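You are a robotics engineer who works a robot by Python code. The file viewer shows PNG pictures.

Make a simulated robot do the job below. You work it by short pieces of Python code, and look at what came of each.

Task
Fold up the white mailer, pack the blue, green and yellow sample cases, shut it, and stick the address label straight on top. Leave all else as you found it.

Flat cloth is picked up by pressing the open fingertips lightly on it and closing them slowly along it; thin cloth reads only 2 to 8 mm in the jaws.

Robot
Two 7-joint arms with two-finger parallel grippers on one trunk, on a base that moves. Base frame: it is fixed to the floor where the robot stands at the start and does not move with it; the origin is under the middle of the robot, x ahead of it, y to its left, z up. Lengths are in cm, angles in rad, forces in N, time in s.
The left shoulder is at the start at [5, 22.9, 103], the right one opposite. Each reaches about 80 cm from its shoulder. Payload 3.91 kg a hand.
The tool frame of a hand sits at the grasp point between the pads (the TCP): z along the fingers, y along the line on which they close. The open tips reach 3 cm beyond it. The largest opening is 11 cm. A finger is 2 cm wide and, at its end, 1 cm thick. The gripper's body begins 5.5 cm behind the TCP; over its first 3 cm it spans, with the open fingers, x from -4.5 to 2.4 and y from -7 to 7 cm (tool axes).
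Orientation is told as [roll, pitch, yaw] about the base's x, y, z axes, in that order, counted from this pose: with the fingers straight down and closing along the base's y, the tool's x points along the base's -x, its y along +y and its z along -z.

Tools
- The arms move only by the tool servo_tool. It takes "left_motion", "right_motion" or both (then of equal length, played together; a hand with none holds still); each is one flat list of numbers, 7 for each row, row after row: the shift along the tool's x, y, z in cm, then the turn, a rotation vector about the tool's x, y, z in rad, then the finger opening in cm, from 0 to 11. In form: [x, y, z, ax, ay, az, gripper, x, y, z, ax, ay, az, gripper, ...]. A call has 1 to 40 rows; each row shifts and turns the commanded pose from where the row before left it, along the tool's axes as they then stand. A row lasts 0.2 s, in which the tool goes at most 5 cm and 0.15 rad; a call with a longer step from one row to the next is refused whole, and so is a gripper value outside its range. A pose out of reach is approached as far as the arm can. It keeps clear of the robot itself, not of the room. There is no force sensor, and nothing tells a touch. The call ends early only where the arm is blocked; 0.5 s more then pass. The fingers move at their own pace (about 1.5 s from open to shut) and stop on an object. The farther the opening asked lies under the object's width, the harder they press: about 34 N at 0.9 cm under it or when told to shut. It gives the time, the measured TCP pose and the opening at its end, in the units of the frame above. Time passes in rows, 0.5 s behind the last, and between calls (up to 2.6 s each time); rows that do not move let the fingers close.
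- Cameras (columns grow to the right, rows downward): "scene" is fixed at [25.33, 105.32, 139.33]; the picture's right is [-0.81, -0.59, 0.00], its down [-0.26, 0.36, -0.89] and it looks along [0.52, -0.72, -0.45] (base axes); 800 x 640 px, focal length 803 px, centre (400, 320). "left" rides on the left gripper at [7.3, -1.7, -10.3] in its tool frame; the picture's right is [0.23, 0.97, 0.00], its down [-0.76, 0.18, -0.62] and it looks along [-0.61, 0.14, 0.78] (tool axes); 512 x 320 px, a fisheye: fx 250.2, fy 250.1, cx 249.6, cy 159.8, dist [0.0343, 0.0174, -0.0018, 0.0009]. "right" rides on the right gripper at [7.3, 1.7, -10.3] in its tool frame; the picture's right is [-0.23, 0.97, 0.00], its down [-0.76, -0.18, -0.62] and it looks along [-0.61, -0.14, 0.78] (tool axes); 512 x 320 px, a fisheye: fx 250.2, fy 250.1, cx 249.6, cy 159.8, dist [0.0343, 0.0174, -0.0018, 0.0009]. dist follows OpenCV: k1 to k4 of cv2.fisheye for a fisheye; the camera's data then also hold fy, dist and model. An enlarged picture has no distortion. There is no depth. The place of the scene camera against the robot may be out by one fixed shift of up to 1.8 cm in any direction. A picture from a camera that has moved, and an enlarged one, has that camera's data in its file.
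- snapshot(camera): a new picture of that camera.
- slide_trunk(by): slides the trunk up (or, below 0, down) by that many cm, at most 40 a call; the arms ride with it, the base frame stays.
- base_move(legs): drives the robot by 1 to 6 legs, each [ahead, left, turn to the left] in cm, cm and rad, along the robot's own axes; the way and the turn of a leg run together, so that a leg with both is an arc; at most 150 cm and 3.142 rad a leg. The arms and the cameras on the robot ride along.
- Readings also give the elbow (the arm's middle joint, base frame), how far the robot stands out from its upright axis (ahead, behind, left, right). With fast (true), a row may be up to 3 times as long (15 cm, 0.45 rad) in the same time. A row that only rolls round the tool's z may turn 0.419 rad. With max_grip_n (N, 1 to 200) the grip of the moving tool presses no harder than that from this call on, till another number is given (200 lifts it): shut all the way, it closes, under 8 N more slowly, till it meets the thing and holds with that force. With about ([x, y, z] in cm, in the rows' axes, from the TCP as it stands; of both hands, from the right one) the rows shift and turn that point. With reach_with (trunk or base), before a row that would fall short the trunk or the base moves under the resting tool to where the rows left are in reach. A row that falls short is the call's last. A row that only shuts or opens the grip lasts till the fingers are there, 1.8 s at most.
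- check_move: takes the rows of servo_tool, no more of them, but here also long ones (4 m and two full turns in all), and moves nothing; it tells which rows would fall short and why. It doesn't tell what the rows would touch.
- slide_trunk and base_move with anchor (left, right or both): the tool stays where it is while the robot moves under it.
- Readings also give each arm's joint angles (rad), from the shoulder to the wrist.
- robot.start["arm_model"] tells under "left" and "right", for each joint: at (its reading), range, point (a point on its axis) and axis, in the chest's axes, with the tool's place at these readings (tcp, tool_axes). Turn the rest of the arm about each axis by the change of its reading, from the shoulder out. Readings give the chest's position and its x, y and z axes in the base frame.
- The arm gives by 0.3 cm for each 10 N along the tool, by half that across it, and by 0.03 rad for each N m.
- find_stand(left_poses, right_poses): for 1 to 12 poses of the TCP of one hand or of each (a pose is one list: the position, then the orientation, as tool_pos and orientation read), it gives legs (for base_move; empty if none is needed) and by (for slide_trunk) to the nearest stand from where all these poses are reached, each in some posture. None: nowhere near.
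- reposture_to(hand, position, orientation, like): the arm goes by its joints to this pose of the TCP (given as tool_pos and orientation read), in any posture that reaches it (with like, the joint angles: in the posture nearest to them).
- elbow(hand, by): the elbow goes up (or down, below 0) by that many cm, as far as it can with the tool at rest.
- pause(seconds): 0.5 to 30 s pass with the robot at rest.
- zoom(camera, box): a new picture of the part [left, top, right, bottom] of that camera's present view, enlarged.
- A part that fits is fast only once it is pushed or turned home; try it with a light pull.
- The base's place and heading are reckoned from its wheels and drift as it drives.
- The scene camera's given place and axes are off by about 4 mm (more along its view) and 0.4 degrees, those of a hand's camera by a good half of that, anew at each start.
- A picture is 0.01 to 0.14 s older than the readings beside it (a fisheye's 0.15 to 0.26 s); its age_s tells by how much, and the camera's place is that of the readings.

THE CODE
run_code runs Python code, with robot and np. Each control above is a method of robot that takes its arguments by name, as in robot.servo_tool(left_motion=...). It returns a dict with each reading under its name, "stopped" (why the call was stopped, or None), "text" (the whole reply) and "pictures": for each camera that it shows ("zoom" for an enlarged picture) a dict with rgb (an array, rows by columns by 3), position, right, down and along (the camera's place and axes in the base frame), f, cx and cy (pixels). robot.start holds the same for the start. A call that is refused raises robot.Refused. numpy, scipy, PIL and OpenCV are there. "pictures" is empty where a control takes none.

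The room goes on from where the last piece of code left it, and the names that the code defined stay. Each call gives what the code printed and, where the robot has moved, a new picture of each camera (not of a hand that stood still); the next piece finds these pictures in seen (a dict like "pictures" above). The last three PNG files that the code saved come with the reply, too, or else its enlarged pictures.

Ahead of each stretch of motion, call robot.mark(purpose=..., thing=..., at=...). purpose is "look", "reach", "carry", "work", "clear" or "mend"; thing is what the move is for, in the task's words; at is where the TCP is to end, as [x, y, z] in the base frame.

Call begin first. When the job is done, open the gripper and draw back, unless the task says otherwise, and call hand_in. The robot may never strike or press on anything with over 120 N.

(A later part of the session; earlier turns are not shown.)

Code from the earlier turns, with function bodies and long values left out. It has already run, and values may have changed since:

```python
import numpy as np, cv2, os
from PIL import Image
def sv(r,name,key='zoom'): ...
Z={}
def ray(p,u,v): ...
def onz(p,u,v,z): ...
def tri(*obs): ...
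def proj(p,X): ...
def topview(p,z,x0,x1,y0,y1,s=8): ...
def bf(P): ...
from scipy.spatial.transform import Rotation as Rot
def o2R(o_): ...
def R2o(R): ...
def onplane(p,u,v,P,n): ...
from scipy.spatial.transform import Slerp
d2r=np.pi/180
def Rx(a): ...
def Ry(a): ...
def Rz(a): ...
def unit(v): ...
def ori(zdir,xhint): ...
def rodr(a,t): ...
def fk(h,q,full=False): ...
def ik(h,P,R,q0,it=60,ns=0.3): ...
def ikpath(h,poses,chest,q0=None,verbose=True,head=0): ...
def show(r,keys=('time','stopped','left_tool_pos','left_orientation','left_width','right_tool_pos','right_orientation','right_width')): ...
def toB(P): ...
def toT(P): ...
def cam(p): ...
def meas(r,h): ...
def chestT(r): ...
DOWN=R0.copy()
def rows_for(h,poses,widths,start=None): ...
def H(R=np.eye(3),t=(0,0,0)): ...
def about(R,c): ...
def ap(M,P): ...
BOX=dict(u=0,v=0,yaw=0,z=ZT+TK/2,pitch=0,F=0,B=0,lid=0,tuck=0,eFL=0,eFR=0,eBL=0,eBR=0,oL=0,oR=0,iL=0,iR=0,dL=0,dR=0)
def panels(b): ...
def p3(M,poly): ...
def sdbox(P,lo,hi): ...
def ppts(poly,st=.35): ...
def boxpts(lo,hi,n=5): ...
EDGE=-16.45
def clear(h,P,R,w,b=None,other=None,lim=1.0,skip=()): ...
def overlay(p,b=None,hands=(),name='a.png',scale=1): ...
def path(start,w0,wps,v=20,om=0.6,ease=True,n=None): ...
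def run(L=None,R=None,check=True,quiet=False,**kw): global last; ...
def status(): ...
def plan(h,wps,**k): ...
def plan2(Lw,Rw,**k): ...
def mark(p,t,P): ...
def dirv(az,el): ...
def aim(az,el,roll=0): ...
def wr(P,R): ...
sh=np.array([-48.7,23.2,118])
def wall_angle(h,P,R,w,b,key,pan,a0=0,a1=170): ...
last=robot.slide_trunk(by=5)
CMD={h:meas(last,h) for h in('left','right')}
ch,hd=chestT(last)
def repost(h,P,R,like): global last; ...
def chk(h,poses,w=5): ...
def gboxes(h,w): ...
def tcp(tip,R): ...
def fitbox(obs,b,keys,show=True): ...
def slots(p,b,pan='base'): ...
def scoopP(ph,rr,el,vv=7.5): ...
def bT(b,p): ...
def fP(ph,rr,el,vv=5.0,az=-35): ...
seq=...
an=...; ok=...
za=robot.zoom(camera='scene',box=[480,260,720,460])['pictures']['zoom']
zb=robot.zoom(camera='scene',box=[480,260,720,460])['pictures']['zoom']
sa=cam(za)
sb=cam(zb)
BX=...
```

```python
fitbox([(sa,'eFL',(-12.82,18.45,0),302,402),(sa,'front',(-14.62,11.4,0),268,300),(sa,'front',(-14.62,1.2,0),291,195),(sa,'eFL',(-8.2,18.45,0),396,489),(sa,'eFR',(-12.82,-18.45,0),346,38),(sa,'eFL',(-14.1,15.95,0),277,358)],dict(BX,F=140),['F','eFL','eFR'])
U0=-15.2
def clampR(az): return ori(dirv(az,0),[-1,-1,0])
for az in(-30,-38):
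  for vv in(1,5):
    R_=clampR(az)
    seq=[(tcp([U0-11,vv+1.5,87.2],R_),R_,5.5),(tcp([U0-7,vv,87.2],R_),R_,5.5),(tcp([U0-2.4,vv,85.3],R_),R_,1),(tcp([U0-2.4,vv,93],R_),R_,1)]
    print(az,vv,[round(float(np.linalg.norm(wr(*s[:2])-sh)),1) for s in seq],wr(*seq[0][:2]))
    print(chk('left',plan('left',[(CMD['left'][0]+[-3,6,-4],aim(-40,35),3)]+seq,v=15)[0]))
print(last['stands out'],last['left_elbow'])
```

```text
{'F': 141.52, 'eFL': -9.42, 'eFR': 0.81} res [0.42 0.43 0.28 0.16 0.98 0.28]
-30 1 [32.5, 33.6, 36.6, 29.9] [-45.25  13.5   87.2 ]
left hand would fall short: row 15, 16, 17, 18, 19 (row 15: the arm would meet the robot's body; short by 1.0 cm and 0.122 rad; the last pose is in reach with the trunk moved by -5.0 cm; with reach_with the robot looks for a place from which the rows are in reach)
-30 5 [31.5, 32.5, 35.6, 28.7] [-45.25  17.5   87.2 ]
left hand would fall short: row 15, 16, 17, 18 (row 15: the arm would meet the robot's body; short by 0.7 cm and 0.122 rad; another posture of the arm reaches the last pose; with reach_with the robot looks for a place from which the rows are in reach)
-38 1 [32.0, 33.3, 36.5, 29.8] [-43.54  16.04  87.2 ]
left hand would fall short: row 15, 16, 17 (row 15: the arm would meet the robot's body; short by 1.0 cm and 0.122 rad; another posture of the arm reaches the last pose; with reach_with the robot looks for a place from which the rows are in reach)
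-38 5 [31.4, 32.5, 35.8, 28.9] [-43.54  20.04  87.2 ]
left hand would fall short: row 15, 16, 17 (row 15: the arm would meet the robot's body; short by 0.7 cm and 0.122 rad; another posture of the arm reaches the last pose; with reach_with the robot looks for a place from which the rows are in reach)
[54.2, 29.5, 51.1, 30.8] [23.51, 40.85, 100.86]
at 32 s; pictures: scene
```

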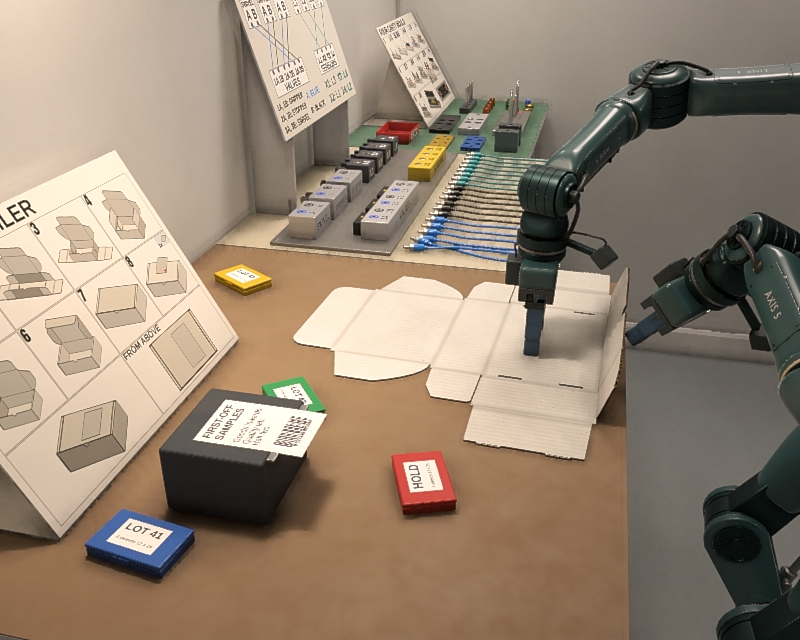

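```python
def short(t): return 'ok' if t.startswith('every') else t[:150]
for az0,vv in[(-50,4),(-60,4),(-70,4),(-60,7),(-45,8)]:
    R1=clampR(az0);R2=clampR((az0-32)/2);R_=clampR(-32)
    seq=[(CMD['left'][0]+[-6,6,-2],aim(-50,35),3),(tcp([U0-10.8,vv,87.2],R1),R1,5.5),(tcp([U0-6.5,vv,87.2],R2),R2,5.5),(tcp([U0-2.4,vv,85.3],R_),R_,1)]
    p=plan('left',seq,v=15)[0]
    print(az0,vv,len(p),short(chk('left',p)))
res=ikpath('left',[s[:2] for s in seq],ch,np.array(last['left_joint angles']),head=hd)
```

```text
-50 4 24 left hand would fall short: row 2, 3, 4 (row 2: joint 4 at its end (1 is at the shoulder); short by 1.5 cm and 0.035 rad; another posture of the arm r
-60 4 24 left hand would fall short: row 2, 3, 4 (row 2: joint 4 at its end (1 is at the shoulder); short by 1.5 cm and 0.035 rad; another posture of the arm r
-70 4 25 left hand would fall short: row 2, 3, 4 (row 2: joint 4 at its end (1 is at the shoulder); short by 1.5 cm and 0.035 rad; another posture of the arm r
-60 7 24 left hand would fall short: row 2, 3, 4 (row 2: joint 4 at its end (1 is at the shoulder); short by 1.5 cm and 0.035 rad; another posture of the arm r
-45 8 24 left hand would fall short: row 2, 3, 4 (row 2: joint 4 at its end (1 is at the shoulder); short by 1.5 cm and 0.035 rad; another posture of the arm r
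l 0 [ 0.18  1.34 -1.    2.5   0.16 -0.45  0.72] err 0.82 0.013 elb [ 7.62 52.68 -8.44] wr [ 19.85  26.62 -17.11]
l 1 [-0.66  0.74 -0.5   2.19  0.23  0.31  1.54] err 0.00 0.000 elb [ -8.02  43.13 -19.66] wr [ 11.87  23.48 -30.71]
l 2 [-0.59  0.61 -0.47  2.16  0.3   0.21  1.45] err 0.00 0.000 elb [ -7.96  39.87 -22.57] wr [ 14.52  21.63 -30.71]
l 3 [-0.51  0.45 -0.45  2.05  0.33  0.17  1.37] err 0.00 0.000 elb [ -7.27  35.61 -25.56] wr [ 17.19  19.61 -32.61]
at 32 s; pictures: scene
```

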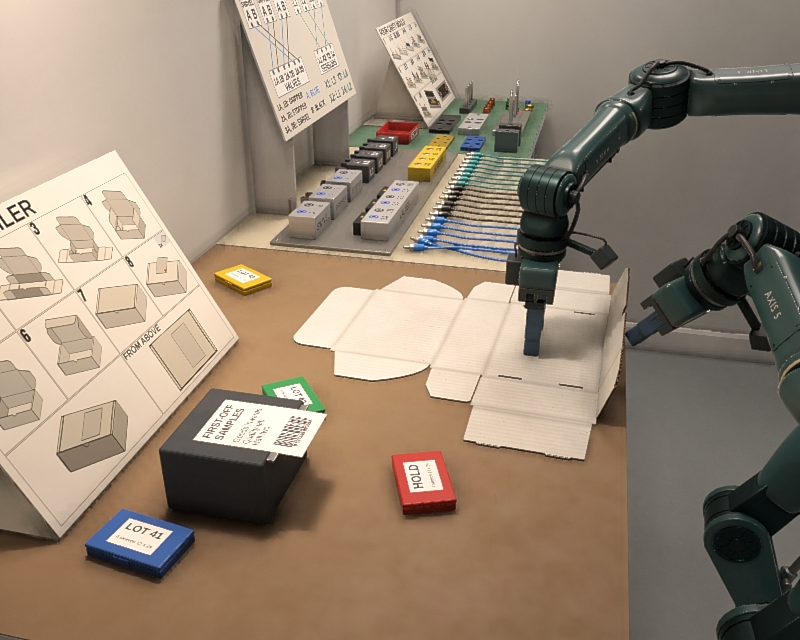

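```python
R1=clampR(-50)
Lw=[(np.array([-23.5,8.5,89.5]),aim(-48,18,0)@Rz(0),2.5),(tcp([U0-11.6,4.5,87.25],R1),R1,5.4)]
# the turn is spread over the whole way
Rm=Slerp([0,1],Rot.from_matrix([aim(-46,25),R1]))(0.25).as_matrix()
Lw[0]=(np.array([-23.0,8.0,90.0]),Rm,2.0)
a=plan('left',Lw,v=12,om=.7);print(len(a[0]),short(chk('left',a[0])))
p1=plan('right',[(np.array([-3.7,1.3,88.9]),DOWN,7),(np.array([-1.7,1.2,89.3]),DOWN,7),(np.array([0.2,1.0,88.8]),DOWN,7),(np.array([0.3,1.0,87.6]),DOWN,7)],v=7)
p2=path(p1[0][-1],7,[(np.array([-10.7,1.2,87.6]),Rz(2.6)@DOWN,7)],v=3)
b=(p1[0]+p2[0],p1[1]+p2[1]);print(len(p1[0]),len(b[0]))
bad=0
for i in range(len(b[0])):
    j=min(i,len(a[0])-1);du=min(0,b[0][i][0][0]-0.3) if i>=len(p1[0]) else 0
    c=clear('left',*a[0][j],a[1][j],dict(BX,u=BX['u']+max(du*.85,-9.3),F=70),('right',*b[0][i],7),lim=.6)
    if c:print(i,c[:3]);bad+=i>2
assert not bad
mark('work','white mailer',b[0][-1][0])
r=run(a,b)
zb=robot.zoom(camera='scene',box=[520,260,760,460])['pictures']['zoom'];overlay(zb,dict(BX,u=-14.2,yaw=0),[],'a.png')
```

```text
16 left hand would fall short: row 14, 15 (row 14: the arm would meet the robot's body; short by 0.3 cm and 0.087 rad; no clear posture reaches the last 
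7 28
0 [(0.14, 'tip+', 'front')]
CHECK: left hand would fall short: row 14, 15 (row 14: the arm would meet the robot's body; short by 0.4 cm and 0.087 rad; no clear posture reaches the last pose from here; it does with the base -7.1 cm ahead and 7.1 to the left; it does with the tool turned by [0.0, 0.0, -0.262] rad about the base axes; with reach_with the robot looks for a place from which the rows are in reach)
Traceback (most recent call last):
  File "code44", line 17, in <module>
    r=run(a,b)
  File "code17", line 71, in run
    if not t.startswith('every row'): print('CHECK:',t);raise RuntimeError('not in reach')
                                                        ^^^^^^^^^^^^^^^^^^^^^^^^^^^^^^^^^^
RuntimeError: not in reach
at 32 s; pictures: scene
```

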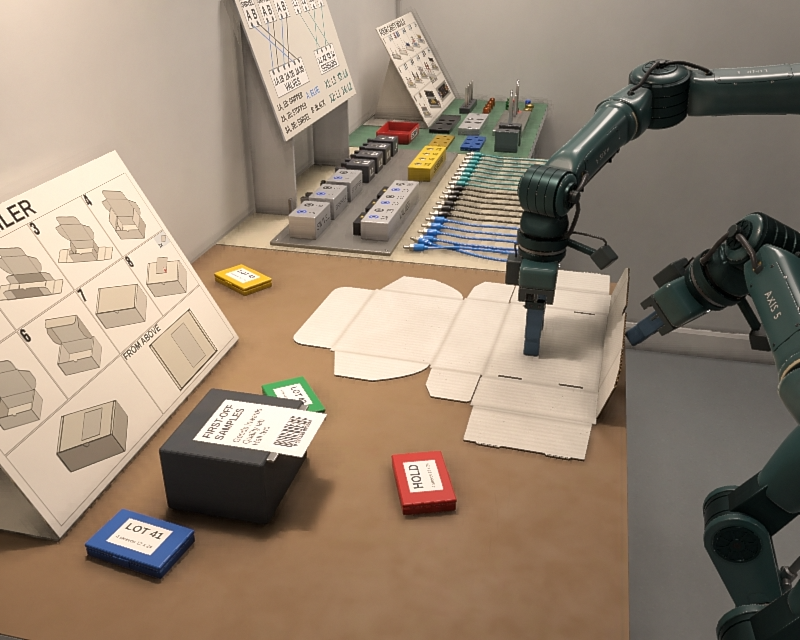

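```python
R1=clampR(-60)
Rm=Slerp([0,1],Rot.from_matrix([aim(-52,25),R1]))(0.25).as_matrix()
Lw=[(np.array([-22.5,8.3,90.0]),Rm,2.0),(tcp([U0-11.4,4.5,87.25],R1),R1,5.4)]
a=plan('left',Lw,v=12,om=.7)
R2=clampR(-46);R3=clampR(-32)
fut=path(a[0][-1],5.4,[(tcp([U0-6.5,4,87.25],R2),R2,5.4),(tcp([U0-2.4,3.5,85.3],R3),R3,1),(tcp([U0-2.4,3.5,93.5],R3),R3,1)],v=10)
t=short(chk('left',a[0]+fut[0]));print(t);assert t=='ok'
bad=0
for i in range(len(b[0])):
    j=min(i,len(a[0])-1);du=min(0,b[0][i][0][0]-0.3) if i>=len(p1[0]) else 0
    c=clear('left',*a[0][j],a[1][j],dict(BX,u=BX['u']+max(du*.85,-9.3),F=70),('right',*b[0][i],7),lim=.4)
    if c:print(i,c[:3]);bad+=i>2
assert not bad
mark('work','white mailer',b[0][-1][0])
r=run(a,b)
zb=robot.zoom(camera='scene',box=[520,260,760,460])['pictures']['zoom'];overlay(zb,dict(BX,u=-14.2,yaw=0),[],'a.png')
```

```text
ok
0 [(0.14, 'tip+', 'front')]
left T [-28.04   7.13  87.21] dev [ 0.06  0.03 -0.04] [-0.001, -0.001, 0.002] w 5.4 q [-0.218, 0.956, -0.913, 2.145, 0.436, 0.344, 1.48]
right T [-10.19   1.34  88.34] dev [0.51 0.14 0.74] [-0.001, -0.008, 0.001] w 6.98 q [1.517, 0.176, -1.845, 1.541, -1.627, 1.285, -1.812]
t 38.0 chest (array([-53.64,   0.35, 118.02]), np.float64(-0.255716446489469))
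at 38 s; pictures: scene, right, left, a.png
```

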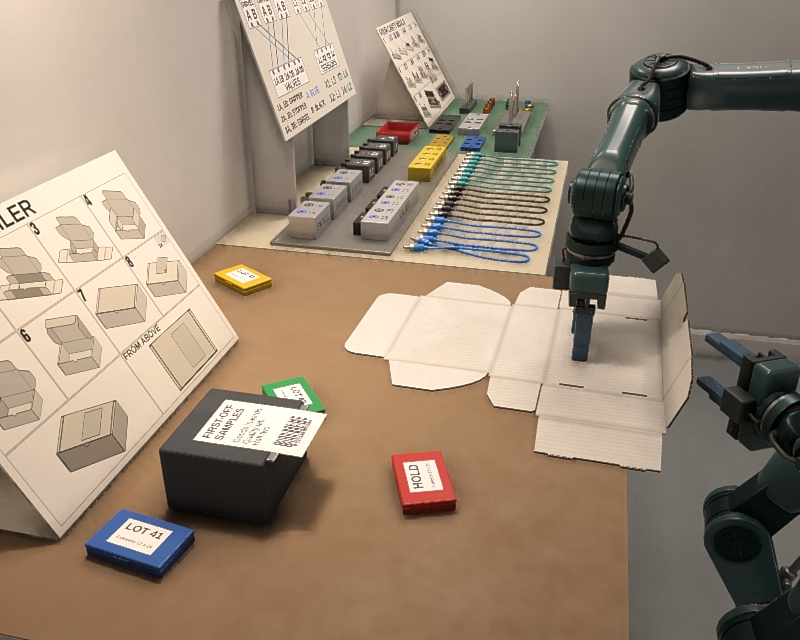

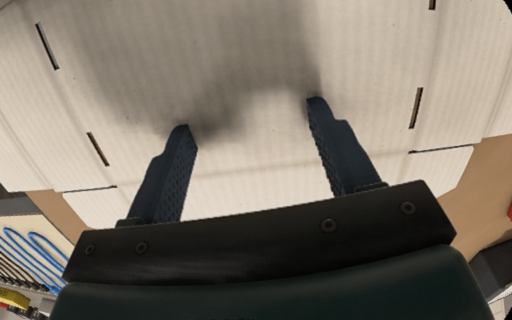

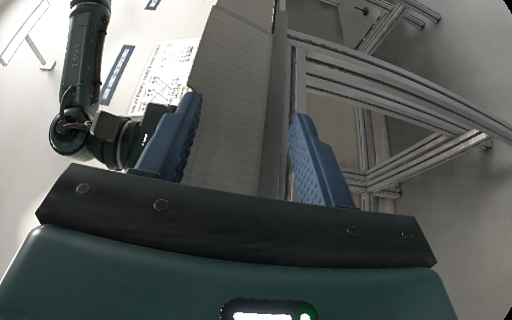

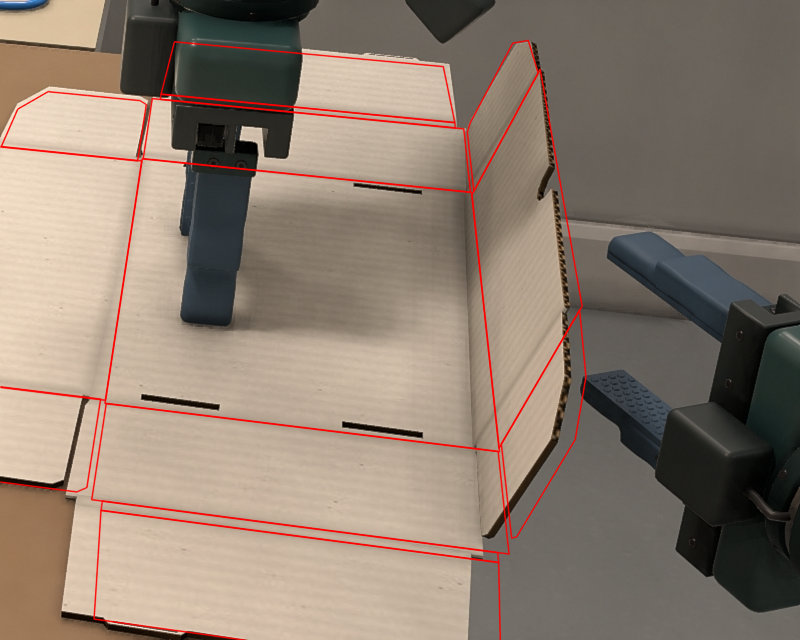

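```python
sb=cam(zb);pr=cam(seen['right'])
BXs=fitbox([(sb,'base',(3.95,11.2),180.5,402),(sb,'base',(-3.95,11.2),382.5,429.5),(sb,'base',(7.65,11.45),84,398),(sb,'base',(7.65,-11.45),138,158),(sb,'base',(-3.95,-11.2),387.5,188),(sb,'iL',(6.9,26.5),62,612)],dict(BOX,u=-13),['u','v','yaw'])
BX=fitbox([(pr,'base',(-3.95,-11.2),47.5,46),(pr,'base',(3.95,-11.2),98,149),(pr,'base',(3.95,11.2),416,108),(pr,'base',(7.65,11.45),409,152),(pr,'base',(7.65,-11.45),116,187)],dict(BOX,u=-13),['u','v','yaw'])
BXs=fitbox([(sb,'eFL',(-12.82,18.45),552,436),(sb,'eFL',(-14.1,15.95),563,378),(sb,'front',(-14.62,1.2),552,192),(sb,'eFR',(-12.82,-18.45),515,43)],dict(BXs,F=70),['F'])
BX['F']=BXs['F']
Z['Lf']=robot.zoom(camera='left',box=[160,0,360,200])['pictures']['zoom'];overlay(Z['Lf'],BX,[('left',*meas(last,'left'),5.4)],'b.png',1.5)
```

```text
{'u': -13.75, 'v': 1.25, 'yaw': -1.46} res [0.11 0.1  0.15 0.04 0.04 0.03]
{'u': -13.8, 'v': 1.32, 'yaw': -1.74} res [0.11 0.06 0.07 0.17 0.24]
{'F': 71.04} res [0.26 0.08 0.06 0.18]
at 38 s; pictures: b.png
```

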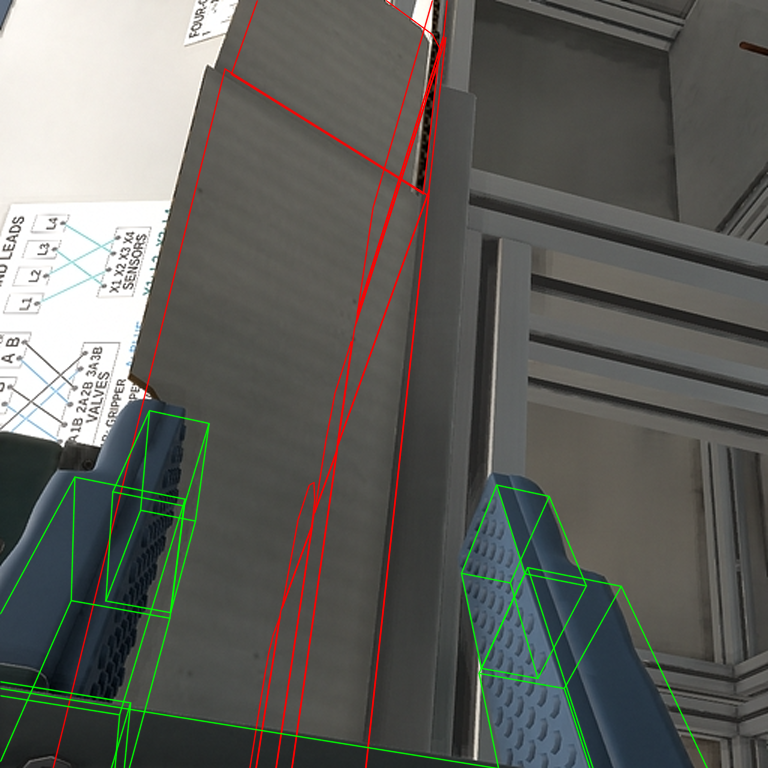

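```python
mark('work','white mailer',[-12.55,1.2,87.6])
r=run(R=plan('right',[(np.array([-12.55,1.2,87.6]),Rz(3.4)@DOWN,7)],v=2.5),quiet=True)
zb=robot.zoom(camera='scene',box=[520,260,760,460])['pictures']['zoom']
def dark_center(p,uv,rx=45,ry=14):
    g=cv2.cvtColor(p['rgb'],cv2.COLOR_RGB2GRAY).astype(float);u,v=int(uv[0]),int(uv[1]);sub=g[v-ry:v+ry,u-rx:u+rx]
    m=(sub<np.median(sub)*.55).astype(np.uint8);n,lab,st,ce=cv2.connectedComponentsWithStats(m);k=1+np.argmax(st[1:,4]);return ce[k]+[u-rx,v-ry]
def refit_scene(p,b,which=((3.95,11.2),(-3.95,11.2),(-3.95,-11.2)),rx=60,ry=16):
    c=cam(p);M=panels(b)['base'][0];obs=[]
    for xy in which:
        uv=dark_center(p,proj(c,ap(M,[*xy,.15]))[0],rx,ry);obs.append((c,'base',xy,*uv))
    return fitbox(obs,b,['u','v','yaw'])
BX=refit_scene(zb,dict(BX,u=-15.1))
def clampP(uc,zc,zl,az,vv):
    R_=Rz(BX['yaw'])@clampR(az);return tcp(bT(BX,[uc-1.03*np.sin(-az*d2r),vv,(zc+zl)/2]),R_),R_,zc-zl
ph1=[clampP(-8.8,89.95,84.55,-54,3),clampP(-5.05,89.95,84.55,-43,2.7)]
ph2=[clampP(-3.8,89.2,84.5,-38,2.6),clampP(-2.9,88.1,84.5,-33,2.5),clampP(-2.3,86.75,84.6,-30,2.5)]
an=71
for P,R_,w in ph1+ph2+[clampP(-2.1,85.6,85.0,-29,2.5)]:
    for an in np.arange(an,181,1.):
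        if not [c for c in clear('left',P,R_,w,dict(BX,F=an),lim=0) if c[2]=='front']:break
    print(an,round(w,2),clear('left',P,R_,w,dict(BX,F=an),('right',*CMD['right'],7),lim=.7)[:7])
```

```text
{'u': -15.26, 'v': 1.05, 'yaw': -1.41} res [0.03 0.03 0.08]
81.0 5.4 [(0.08, 'tip-', 'front')]
119.0 5.4 [(0.03, 'tip-', 'front'), (0.45, 'fin+', 'base'), (0.45, 'fin+', 'front'), (0.45, 'tip+', 'base'), (0.45, 'tip+', 'front')]
135.0 4.7 [(0.03, 'tip-', 'front'), (0.5, 'fin+', 'base'), (0.5, 'fin+', 'front'), (0.5, 'tip+', 'base'), (0.57, 'tip+', 'front')]
150.0 3.6 [(0.04, 'tip-', 'front'), (0.5, 'fin+', 'base'), (0.5, 'fin+', 'front'), (0.5, 'tip+', 'base')]
165.0 2.15 [(0.02, 'tip-', 'front'), (0.4, 'fin+', 'base'), (0.4, 'fin+', 'front'), (0.4, 'tip+', 'base'), (0.66, 'fin-', 'front')]
177.0 0.6 [(0.0, 'fin+', 'base'), (0.0, 'fin+', 'front'), (0.0, 'tip+', 'base'), (0.02, 'tip-', 'front'), (0.11, 'tip+', 'front'), (0.16, 'fin-', 'front'), (0.3, 'fin-', 'base')]
at 39 s; pictures: scene, right, 124_zoom.png
```

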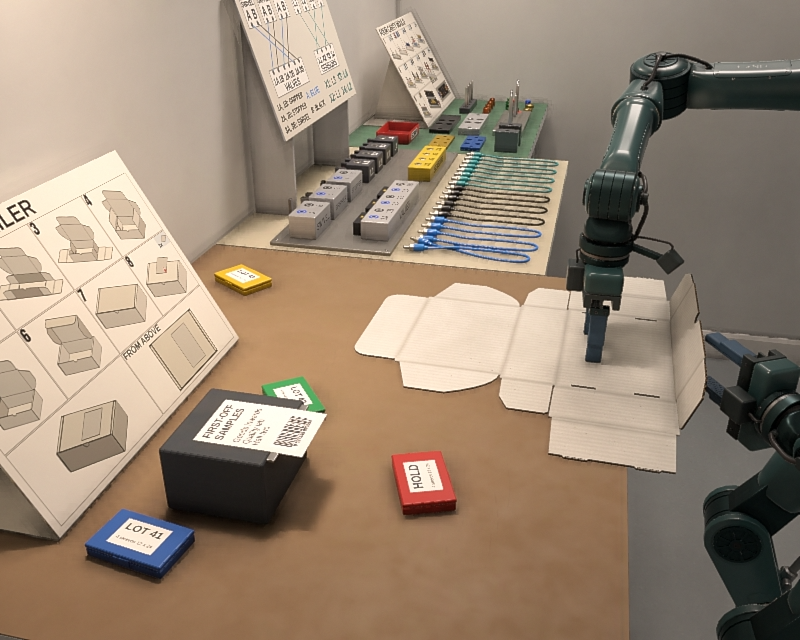

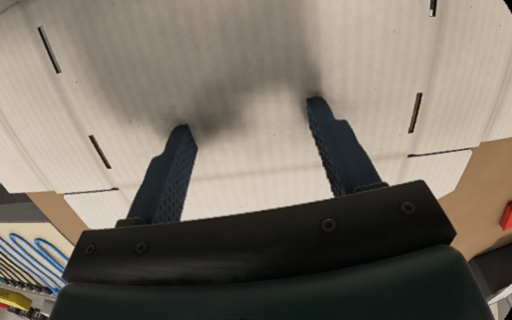

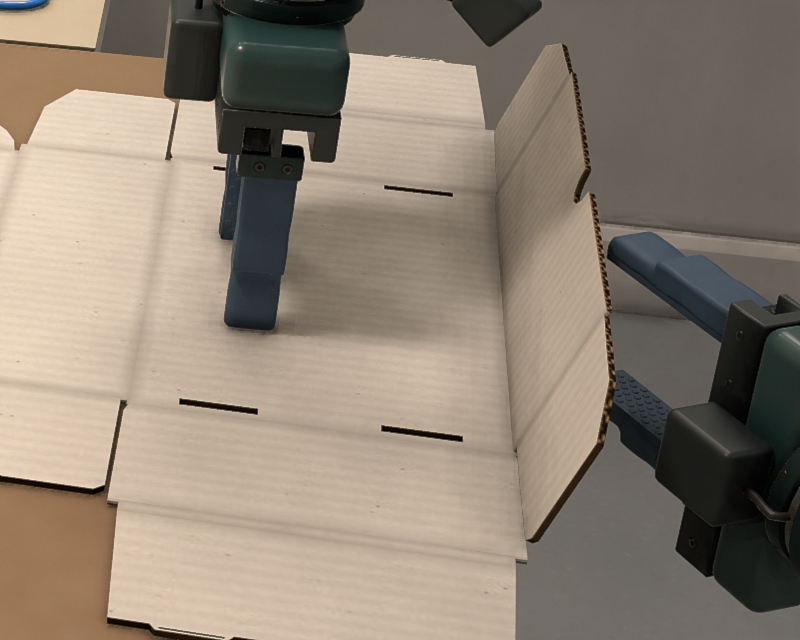

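```python
a1=plan('left',ph1,v=6,ease=False);a2=path(a1[0][-1],5.4,ph2,n=8,ease=False)
print(np.round(a2[1],2))
mark('work','white mailer front wall',ph2[-1][0])
r=run(L=(a1[0]+a2[0],a1[1]+a2[1]))
zb=robot.zoom(camera='scene',box=[520,260,760,480])['pictures']['zoom'];overlay(zb,dict(BX,F=163),[],'a.png');Image.fromarray(zb['rgb']).save('b.png')
```

```text
[5.09 4.79 4.38 3.93 3.49 3.04 2.6  2.15]
left T [-20.71   5.11  85.99] dev [-0.14 -0.07  0.31] [-0.007, -0.016, 0.001] w 2.24 q [-0.387, 0.475, -0.686, 2.047, 1.187, 0.29, 0.485]
right T [-12.15   1.29  88.24] dev [0.4  0.09 0.64] [0.001, -0.014, -0.004] w 6.97 q [1.52, 0.19, -1.852, 1.616, -1.649, 1.279, -1.758]
t 43.8 chest (array([-53.76,   0.33, 117.91]), np.float64(-0.255716446489469))
at 44 s; pictures: scene, left, a.png, b.png
```

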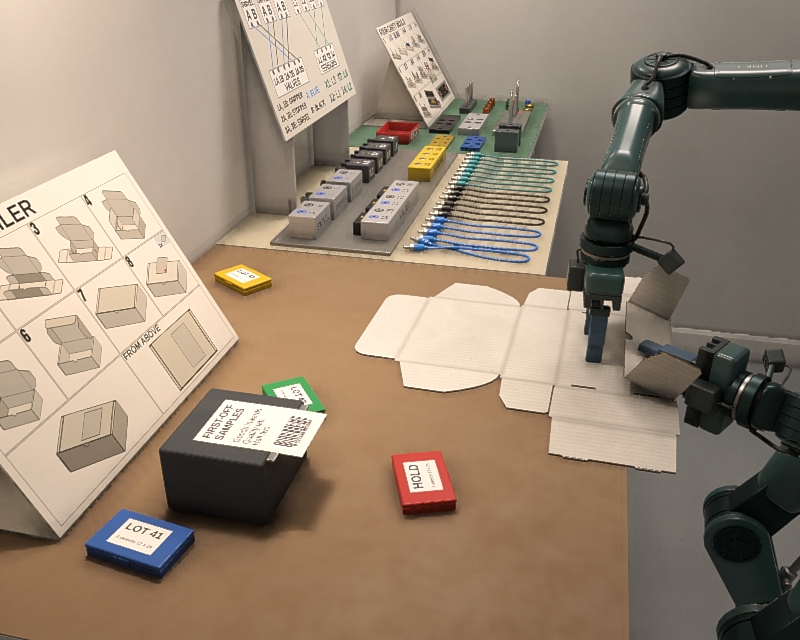

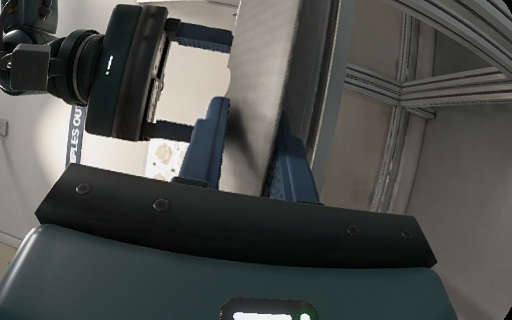

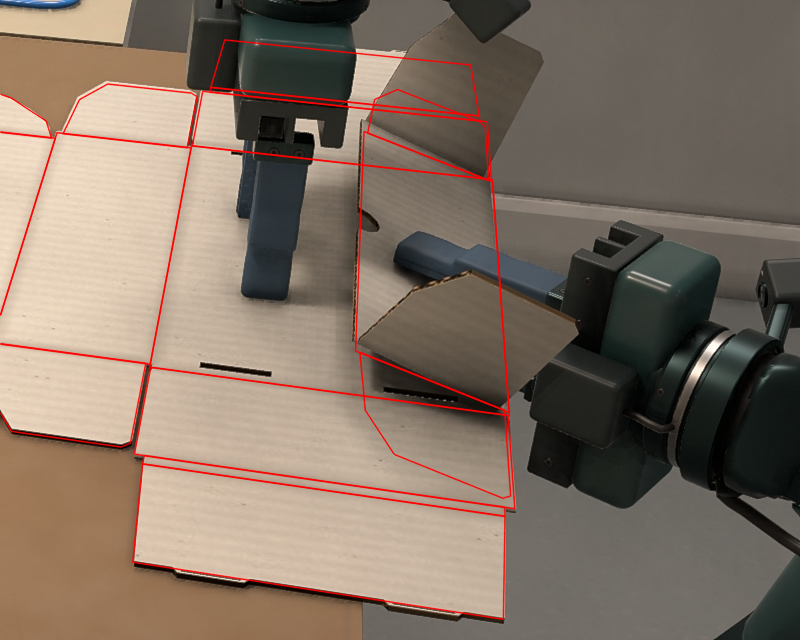

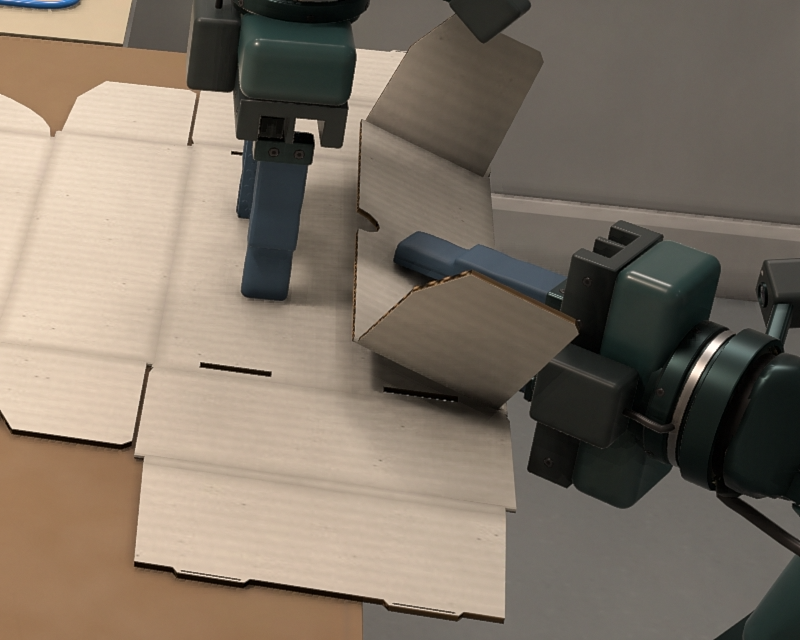

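```python
sb=cam(zb)
Bt=refit_scene(zb,BX,which=((3.95,11.2),(-3.95,11.2)),rx=45,ry=8)
Bt=fitbox([(sb,'front',(-14.62,11.4,-.15),356,340),(sb,'front',(-14.62,-11.4,-.15),362,122),(sb,'eFL',(-12.82,18.45,0),471,273),(sb,'eFL',(-14.1,15.95,0),416,288),(sb,'eFL',(-8.2,18.45,0),574,317),(sb,'eFR',(-8.2,-18.45,0),542,55),(sb,'eFR',(-14.1,-15.95,0),409,47)],dict(BX,F=160,eFL=-50,eFR=-50),['F','eFL','eFR'])
sv(robot.zoom(camera='scene',box=[620,340,720,440]),'a.png');sv(robot.zoom(camera='scene',box=[610,255,710,345]),'b.png');
```

```text
{'u': -15.3, 'v': 0.97, 'yaw': -1.32} res [0.05 0.05]
{'F': 160.79, 'eFL': -68.24, 'eFR': -63.07} res [0.18 0.27 0.09 0.16 0.14 0.24 0.2 ]
at 44 s; pictures: a.png, b.png
```

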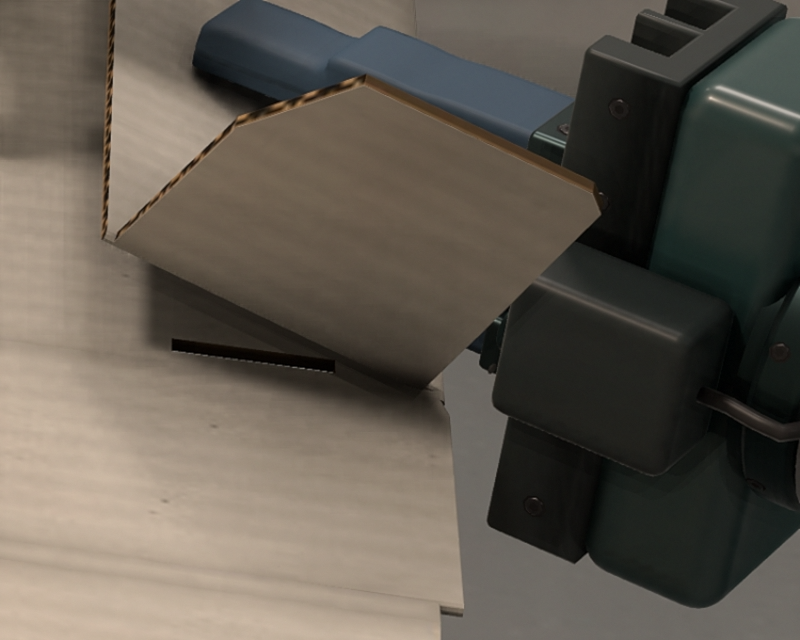

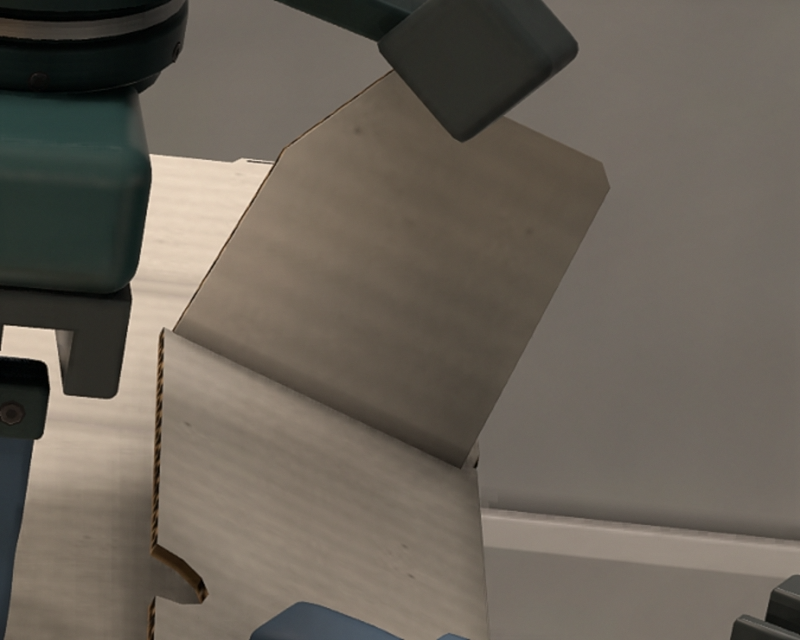

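```python
BX=dict(BX,u=-15.3,v=1.0,yaw=-1.35)
def earR(b,gam=30,r=4.8,vv=12.0,s=-1):
    M=panels(b)['back'][0];g=gam*d2r
    Rl=ori([-np.sin(g),-s*np.cos(g),0],[np.cos(g),-s*np.sin(g),0]);R_=M[:3,:3]@Rl
    return tcp(ap(M,[7.65+r,s*vv,0]),R_),R_
def seesaw(b,al,edge=EDGE):
    """blank turned nose-down by al about the table's edge"""
    d=b['u']+7.65-edge
    return dict(b,u=edge+d*np.cos(al*d2r)-7.65,z=85.15+d*np.sin(al*d2r),pitch=-al)
BF=dict(BX,F=80,eFL=-33,eFR=-32)
Bs=dict(seesaw(BF,28),B=-5,lid=-3)
print(p3(*panels(Bs)['back']))
seqB=[Bs,dict(BF,u=-14.2,z=86.5,pitch=-5,B=40),dict(BF,u=-13,B=70),dict(BF,u=-13,B=100),dict(BF,u=-13,B=120),dict(BF,u=-13,B=136)]
ps=[earR(b) for b in seqB]
for b,p in zip(seqB,ps): print(b['B'],clear('right',*p,0.3,b,lim=1.3,skip=('eBR',)))
ch,hd=chestT(last)
for q0 in([1.0,.6,-1.2,1.0,-1.2,1.5,0],[1.0,.6,-1.2,1.0,1.9,-1.5,3]):
    ikpath('right',ps,ch,np.array(q0),head=hd);print()
print(last['right_joint angles'])
```

```text
[[ -8.95 -10.58  89.28]
 [ -8.41  12.22  89.28]
 [ -1.88  12.06  92.06]
 [ -2.42 -10.73  92.06]]
-5 [(0.02, 'tip+', 'back'), (0.02, 'tip-', 'back'), (1.11, 'cam', 'dR'), (1.12, 'tip+', 'dR'), (1.12, 'tip-', 'dR'), (1.14, 'fin+', 'dR'), (1.15, 'fin-', 'dR')]
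40 [(0.02, 'tip+', 'back'), (0.02, 'tip-', 'back'), (1.1, 'cam', 'dR'), (1.12, 'tip+', 'dR'), (1.12, 'tip-', 'dR'), (1.14, 'fin+', 'dR'), (1.14, 'fin-', 'dR')]
70 [(0.02, 'tip+', 'back'), (0.02, 'tip-', 'back'), (1.1, 'cam', 'dR'), (1.12, 'tip+', 'dR'), (1.12, 'tip-', 'dR'), (1.14, 'fin+', 'dR'), (1.14, 'fin-', 'dR')]
100 [(0.02, 'tip+', 'back'), (0.02, 'tip-', 'back'), (1.1, 'cam', 'dR'), (1.12, 'tip+', 'dR'), (1.12, 'tip-', 'dR'), (1.14, 'fin+', 'dR'), (1.14, 'fin-', 'dR')]
120 [(0.02, 'tip+', 'back'), (0.02, 'tip-', 'back'), (1.1, 'cam', 'dR'), (1.12, 'tip+', 'dR'), (1.12, 'tip-', 'dR'), (1.14, 'fin+', 'dR'), (1.14, 'fin-', 'dR')]
136 [(0.02, 'tip+', 'back'), (0.02, 'tip-', 'back'), (0.66, 'body', 'iR'), (0.96, 'body', 'TABLE'), (1.1, 'cam', 'dR'), (1.12, 'tip+', 'dR'), (1.12, 'tip-', 'dR'), (1.14, 'fin+', 'dR'), (1.14, 'fin-', 'dR'), (1.19, 'body', 'rR')]
r 0 [ 1.14  0.45 -1.47  0.66 -0.45  1.73 -0.76] err 0.00 0.000 elb [ 31.23 -34.72 -11.71] wr [ 59.02 -30.64 -22.45]
r 1 [ 1.16  0.56 -1.48  0.87 -0.55  1.5  -1.02] err 0.00 0.000 elb [ 30.19 -37.66 -10.62] wr [ 57.78 -30.56 -20.23]
r 2 [ 1.12  0.75 -1.41  1.24 -0.7   1.18 -1.25] err 0.00 0.000 elb [ 26.79 -42.56 -10.18] wr [ 53.21 -30.45 -17.91]
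r 3 [ 0.97  0.96 -1.31  1.66 -0.88  0.78 -1.53] err 0.00 0.000 elb [ 21.2  -47.28 -10.4 ] wr [ 45.06 -30.29 -17.2 ]
r 4 [ 0.77  1.05 -1.19  1.83 -0.97  0.54 -1.81] err 0.00 0.000 elb [ 17.46 -48.81 -11.77] wr [ 39.91 -30.19 -19.08]
r 5 [ 0.45  1.03 -0.92  1.89 -1.04  0.44 -2.11] err 0.00 0.000 elb [ 13.68 -48.61 -15.13] wr [ 36.44 -30.13 -21.79]

r 0 [ 1.    0.41 -0.98  0.66  2.29 -1.82  2.51] err 0.00 0.000 elb [ 30.07 -33.61 -14.89] wr [ 59.02 -30.64 -22.45]
r 1 [ 0.95  0.49 -0.93  0.87  2.16 -1.64  2.26] err 0.00 0.000 elb [ 28.62 -36.04 -15.31] wr [ 57.78 -30.56 -20.23]
r 2 [ 0.81  0.63 -0.83  1.24  2.02 -1.39  2.07] err 0.00 0.000 elb [ 24.72 -40.02 -16.82] wr [ 53.21 -30.45 -17.91]
r 3 [ 0.55  0.79 -0.67  1.66  1.84 -1.07  1.8 ] err 0.00 0.000 elb [ 18.31 -43.95 -18.57] wr [ 45.06 -30.29 -17.2 ]
r 4 [ 0.33  0.82 -0.55  1.83  1.75 -0.87  1.53] err 0.00 0.000 elb [ 13.69 -44.88 -20.16] wr [ 39.91 -30.19 -19.08]
r 5 [ 0.14  0.78 -0.43  1.89  1.72 -0.74  1.22] err 0.00 0.000 elb [  9.85 -44.15 -22.13] wr [ 36.44 -30.13 -21.79]

[1.52, 0.19, -1.852, 1.616, -1.649, 1.279, -1.758]
at 44 s; pictures: none, as the robot has not moved
```

```python
def sideR(s,el,az=90): 
    d=dirv(-s*az,el);return ori(d,[0,0,1])
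def earP(b,s,f,up,vt,w,el=30,az=90,zt=3.5,u0=None):
    """s: side (+1 left); f: +1 front ear, -1 back ear; up: u of the pushing pad (front-ear sense); vt: leading v"""
    R_=Rz(b['yaw'])@sideR(s,el,90-f*(90-az))
    ydir=R_[:,1]*np.sign(R_[0,1])*f
    tip=bT(b,[f*up,s*(vt+1.03*np.sin(el*d2r)),85.15+zt])-ydir*w/2
    return tcp(tip,R_),R_,w
back=[clampP(-2.9,88.1,84.5,-33,2.5),clampP(-3.8,89.2,84.5,-38,2.6),clampP(-5.05,89.95,84.5,-42,2.7),clampP(-8.0,89.95,84.5,-50,3),clampP(-10.4,89.95,84.5,-58,3.5)]
for (P,R_,w),F_,e_ in zip(back,(150,135,119,88,80),(-40,-33,-33,-33,-33)):
    print(F_,[c for c in clear('left',P,R_,w,dict(BX,F=F_,eFL=e_),lim=1) if c[2] not in('front','base')])
C0=earP(BX,1,1,-14.6,13.8,3,el=25,az=76)
Rm=Slerp([0,1],Rot.from_matrix([back[-1][1],C0[1]]))(.5).as_matrix()
via=(tcp(bT(BX,[-14.6,8.5,88.0]),Rm),Rm,4)
p=path(back[-1][:2],5.45,[via,C0],v=12,om=.7)
for i,(x,w) in enumerate(zip(*p)):
    c=clear('left',*x,w,BF,lim=1.0)
    if c:print(i,c[:3])
a=plan('left',back,v=6,ease=False)
print(short(chk('left',a[0]+p[0])))
```

```text
150 []
135 [(0.98, 'xbox', 'eFL')]
119 []
88 []
80 []
left hand would fall short: row 11, 12 (row 11: the arm would meet the robot's body; short by 0.6 cm and 0.07 rad; another posture of the arm reaches
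at 44 s; pictures: scene
```

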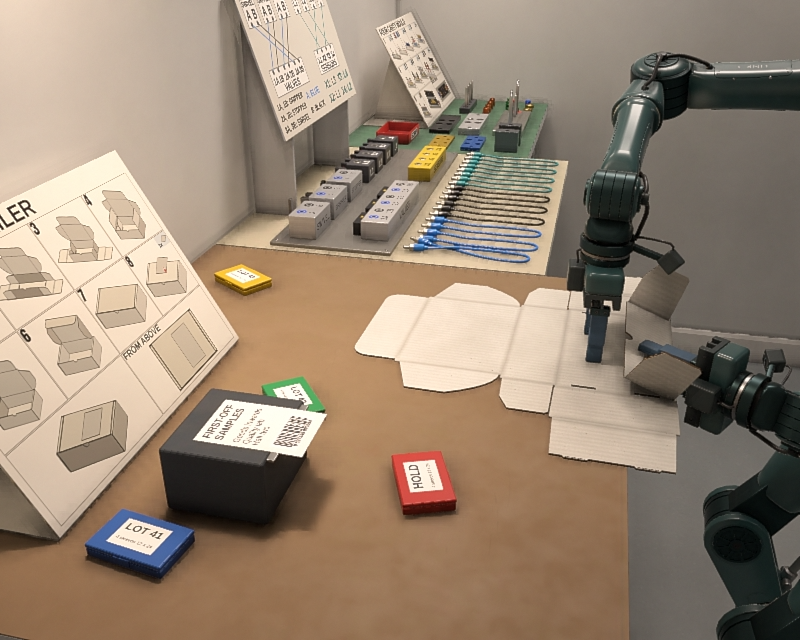

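```python
a1=plan('left',back[:3],n=6,ease=False);a2=path(a1[0][-1],a1[1][-1],back[3:],v=7,ease=False)
mark('clear','white mailer front wall',back[-1][0])
r=run(L=(a1[0]+a2[0],a1[1]+a2[1]))
zb=robot.zoom(camera='scene',box=[520,260,760,480])['pictures']['zoom'];overlay(zb,BF,[],'a.png')
```

```text
left T [-27.98   7.36  87.33] dev [0.04 0.02 0.1 ] [-0.001, 0.002, 0.004] w 5.48 q [0.002, 1.033, -1.18, 2.149, 0.829, 0.438, 1.147]
right T [-12.15   1.29  88.24] dev [0.4  0.09 0.64] [-0.001, -0.009, -0.001] w 6.97 q [1.52, 0.19, -1.852, 1.618, -1.648, 1.281, -1.758]
t 46.5 chest (array([-53.7 ,   0.16, 118.08]), np.float64(-0.255716446489469))
at 46 s; pictures: scene, left, a.png
```

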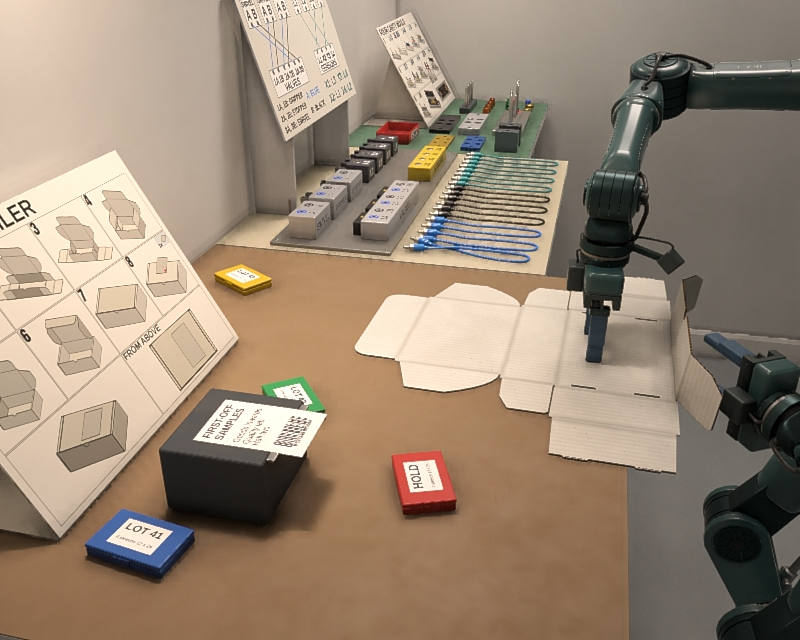

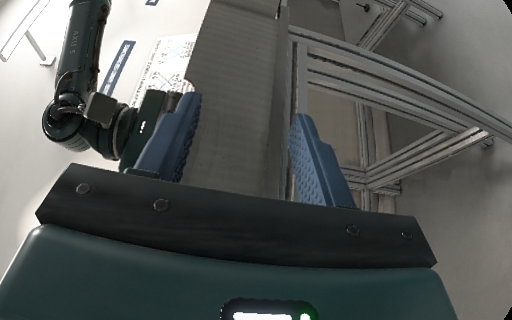

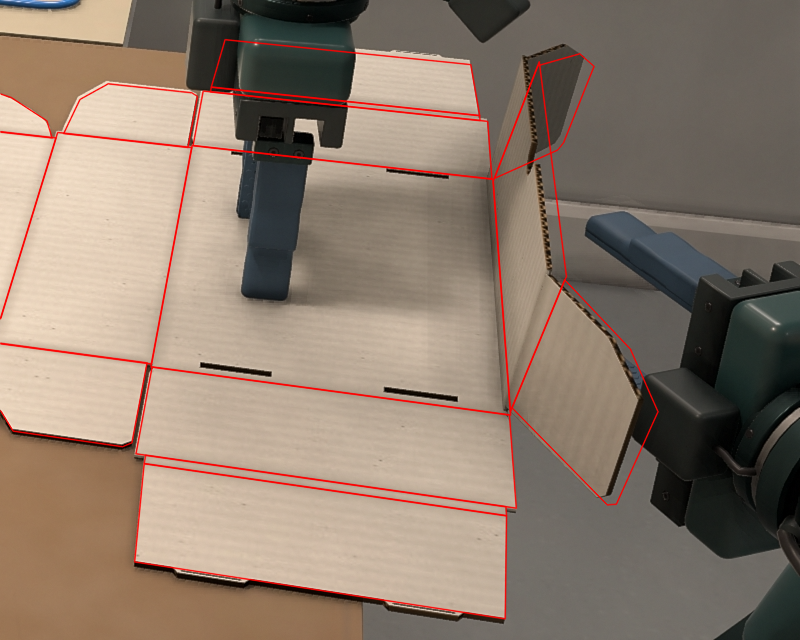

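```python
sb=cam(zb)
BF=fitbox([(sb,'front',(-14.62,11.4),548,275),(sb,'front',(-14.62,-11.4),523,56),(sb,'front',(-14.62,1.2),536,165),(sb,'eFL',(-12.82,18.45),638,397),(sb,'eFL',(-14.1,15.95),613,338),(sb,'eFL',(-8.2,18.45),608,495),(sb,'eFR',(-12.82,-18.45),578,55)],BF,['F','eFL','eFR'])
def ear_seq(b,s,f,lean,first,el=30,el0=None):
    h0=-7.65-4.4*np.tan(lean*d2r)+.15;S=list(first)
    for e,rr,w in[(30,5.4,3.5),(60,5.4,4.5),(90,5.4,5.3)]:
        S.append(earP(b,s,f,h0+rr*np.sin(e*d2r)-.15*np.cos(e*d2r)-1.05,11.35+rr*np.cos(e*d2r)+.15*np.sin(e*d2r),w,el))
    for e,rr,w in[(120,4.45,4.9),(150,4.5,3.2),(170,4.55,1.6)]:
        S.append(earP(b,s,f,h0+rr*np.sin(e*d2r)-.15*np.cos(e*d2r),11.35+rr*np.cos(e*d2r)+.15*np.sin(e*d2r),w,el))
    return S
C0=earP(BF,1,1,-13.9,13.8,3,el=25,az=78)
Rm=Slerp([0,1],Rot.from_matrix([CMD['left'][1],C0[1]]))(.5).as_matrix()
via=(tcp(bT(BX,[-13.2,9.3,88.0]),Rm),Rm,4)
ES=ear_seq(BF,1,1,6,[C0,earP(BF,1,1,-9.5,15.6,3,el=28,az=86)])
p=plan('left',[via,C0],v=12,om=.7)
for i,(x,w) in enumerate(zip(*p)):
    c=clear('left',*x,w,BF,lim=.5)
    if c:print(i,c[:3])
e_=BF['eFL']
for P,R_,w in ES:
    for e_ in np.arange(e_,181,1.):
        if not [c for c in clear('left',P,R_,w,dict(BF,eFL=e_,F=86),lim=0,skip=[k for k in panels(BF) if k!='eFL'])]:break
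    print(round(e_),w,clear('left',P,R_,w,dict(BF,eFL=e_,F=86),('right',*CMD['right'],7),lim=.9)[:5]);e_+=12
a=path(p[0][-1],3,ES[1:],v=6)
print(short(chk('left',p[0]+a[0])))
```

```text
{'F': 85.23, 'eFL': -31.15, 'eFR': -29.54} res [0.16 0.09 0.07 0.2  0.15 0.1  0.01]
-31 3 []
1 3 [(0.05, 'fin-', 'eFL'), (0.39, 'tip-', 'eFL')]
30 3.5 [(0.08, 'tip-', 'eFL')]
59 4.5 [(0.01, 'tip-', 'eFL')]
90 5.3 [(0.0, 'tip-', 'eFL'), (0.81, 'tip+', 'front'), (0.82, 'tip+', 'eFL')]
119 4.9 [(0.01, 'tip-', 'eFL'), (0.74, 'tip+', 'eFL'), (0.74, 'tip+', 'front'), (0.77, 'fin+', 'front'), (0.79, 'fin+', 'eFL')]
150 3.2 [(0.01, 'tip-', 'eFL'), (0.51, 'fin+', 'eFL'), (0.51, 'fin+', 'front'), (0.58, 'tip+', 'front'), (0.74, 'tip+', 'eFL')]
171 1.6 [(0.06, 'tip-', 'eFL'), (0.34, 'fin+', 'front'), (0.35, 'fin+', 'eFL'), (0.43, 'tip+', 'front'), (0.56, 'fin-', 'eFL')]
left hand would fall short: row 11, 12, 13, 15, 16, 17, 18, 19, 20, 21, 22 (row 11: joint 7 at its end (1 is at the shoulder); short by 0.5 cm and 0.0
at 46 s; pictures: scene
```

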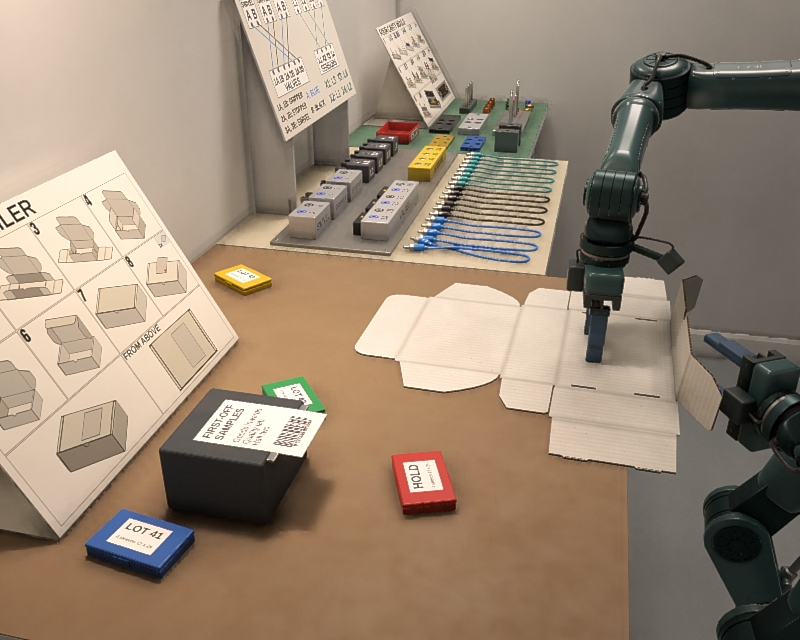

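```python
ch,hd=chestT(last);q0=np.array(last['left_joint angles'])
def track(h,poses,q0,step=1,ns=0.05):
    q=np.array(q0,float);out=[]
    for i,(P,R_) in enumerate(poses):
        q,ep,er=ik(h,Rz(-hd)@(np.array(P,float)-ch),Rz(-hd)@R_,q,it=14,ns=ns);out.append(q)
        if i%step==0 or i==len(poses)-1: print(i,q,'%.2f %.2f'%(ep,er),fk(h,q,True)[2][3])
    return out
track('left',p[0]+a[0],q0,3)
print(chk('left',p[0]+a[0]))
for el in(45,55,65):
    C0=earP(BF,1,1,-13.9,14.2,3,el=el-15,az=85)
    Rm=Slerp([0,1],Rot.from_matrix([CMD['left'][1],C0[1]]))(.5).as_matrix()
    via=(tcp(bT(BX,[-13.2,9.8,88.0]),Rm),Rm,4)
    ES=ear_seq(BF,1,1,6,[C0,earP(BF,1,1,-9.5,15.2,3,el=el-7,az=88)],el=el)
    p=plan('left',[via,C0],v=12,om=.7);a=path(p[0][-1],3,ES[1:],v=6)
    print(el,len(p[0]),short(chk('left',p[0]+a[0])))
```

```text
0 [ 0.01  1.05 -1.18  2.16  0.85  0.43  1.18] 0.00 0.00 [  5.87  48.94 -16.93]
3 [ 0.01  1.21 -1.18  2.28  1.03  0.34  1.4 ] 0.00 0.00 [  5.92  51.26 -12.65]
6 [ 0.15  1.38 -1.27  2.36  1.02  0.26  1.86] 0.00 0.00 [ 6.71 52.98 -7.59]
9 [ 0.53  1.51 -1.58  2.38  0.41  0.21  2.92] 0.00 0.00 [ 6.94 53.73 -3.35]
12 [ 1.46  1.42 -2.56  2.37  0.69  0.22  2.99] 2.95 0.07 [10.46 53.4  -2.27]
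15 [ 1.49  1.37 -2.56  2.35  0.75  0.2   2.99] 4.21 0.11 [12.   53.09 -2.26]
18 [ 1.56  1.27 -2.56  2.3   0.82  0.17  2.99] 6.05 0.17 [15.36 52.14 -1.75]
21 [ 1.64  1.16 -2.56  2.26  0.89  0.13  2.99] 7.28 0.23 [18.38 50.93 -0.8 ]
24 [ 1.69  1.06 -2.56  2.24  0.99  0.14  2.99] 5.84 0.20 [21.07 49.49  0.22]
27 [ 1.72  0.98 -2.56  2.24  1.07  0.15  2.99] 4.19 0.15 [23.35 47.95  1.02]
30 [ 1.73  0.92 -2.56  2.25  1.1   0.16  2.99] 2.90 0.10 [24.58 46.99  1.35]
31 [ 1.72  0.92 -2.56  2.26  1.1   0.15  2.99] 2.81 0.10 [24.58 46.99  1.33]
left hand would fall short: row 11, 12, 13, 15, 16, 17, 18, 19, 20, 21, 22 (row 11: joint 7 at its end (1 is at the shoulder); short by 0.5 cm and 0.087 rad; another posture of the arm reaches the last pose; with reach_with the robot looks for a place from which the rows are in reach)
45 14 left hand would fall short: row 10, 11, 12, 13, 14, 16, 17, 18, 19, 20, 21 (row 10: joint 7 at its end (1 is at the shoulder); short by 0.6 cm and 0.1
55 14 ok
65 14 left hand would fall short: row 8, 9, 10, 11, 12, 14, 16, 17, 18, 19, 20, 21, 22, 23, 24, 25, 26, 27, 28, 29, 30, 32 (row 8: joint 4 at its end (1 is
at 46 s; pictures: scene
```

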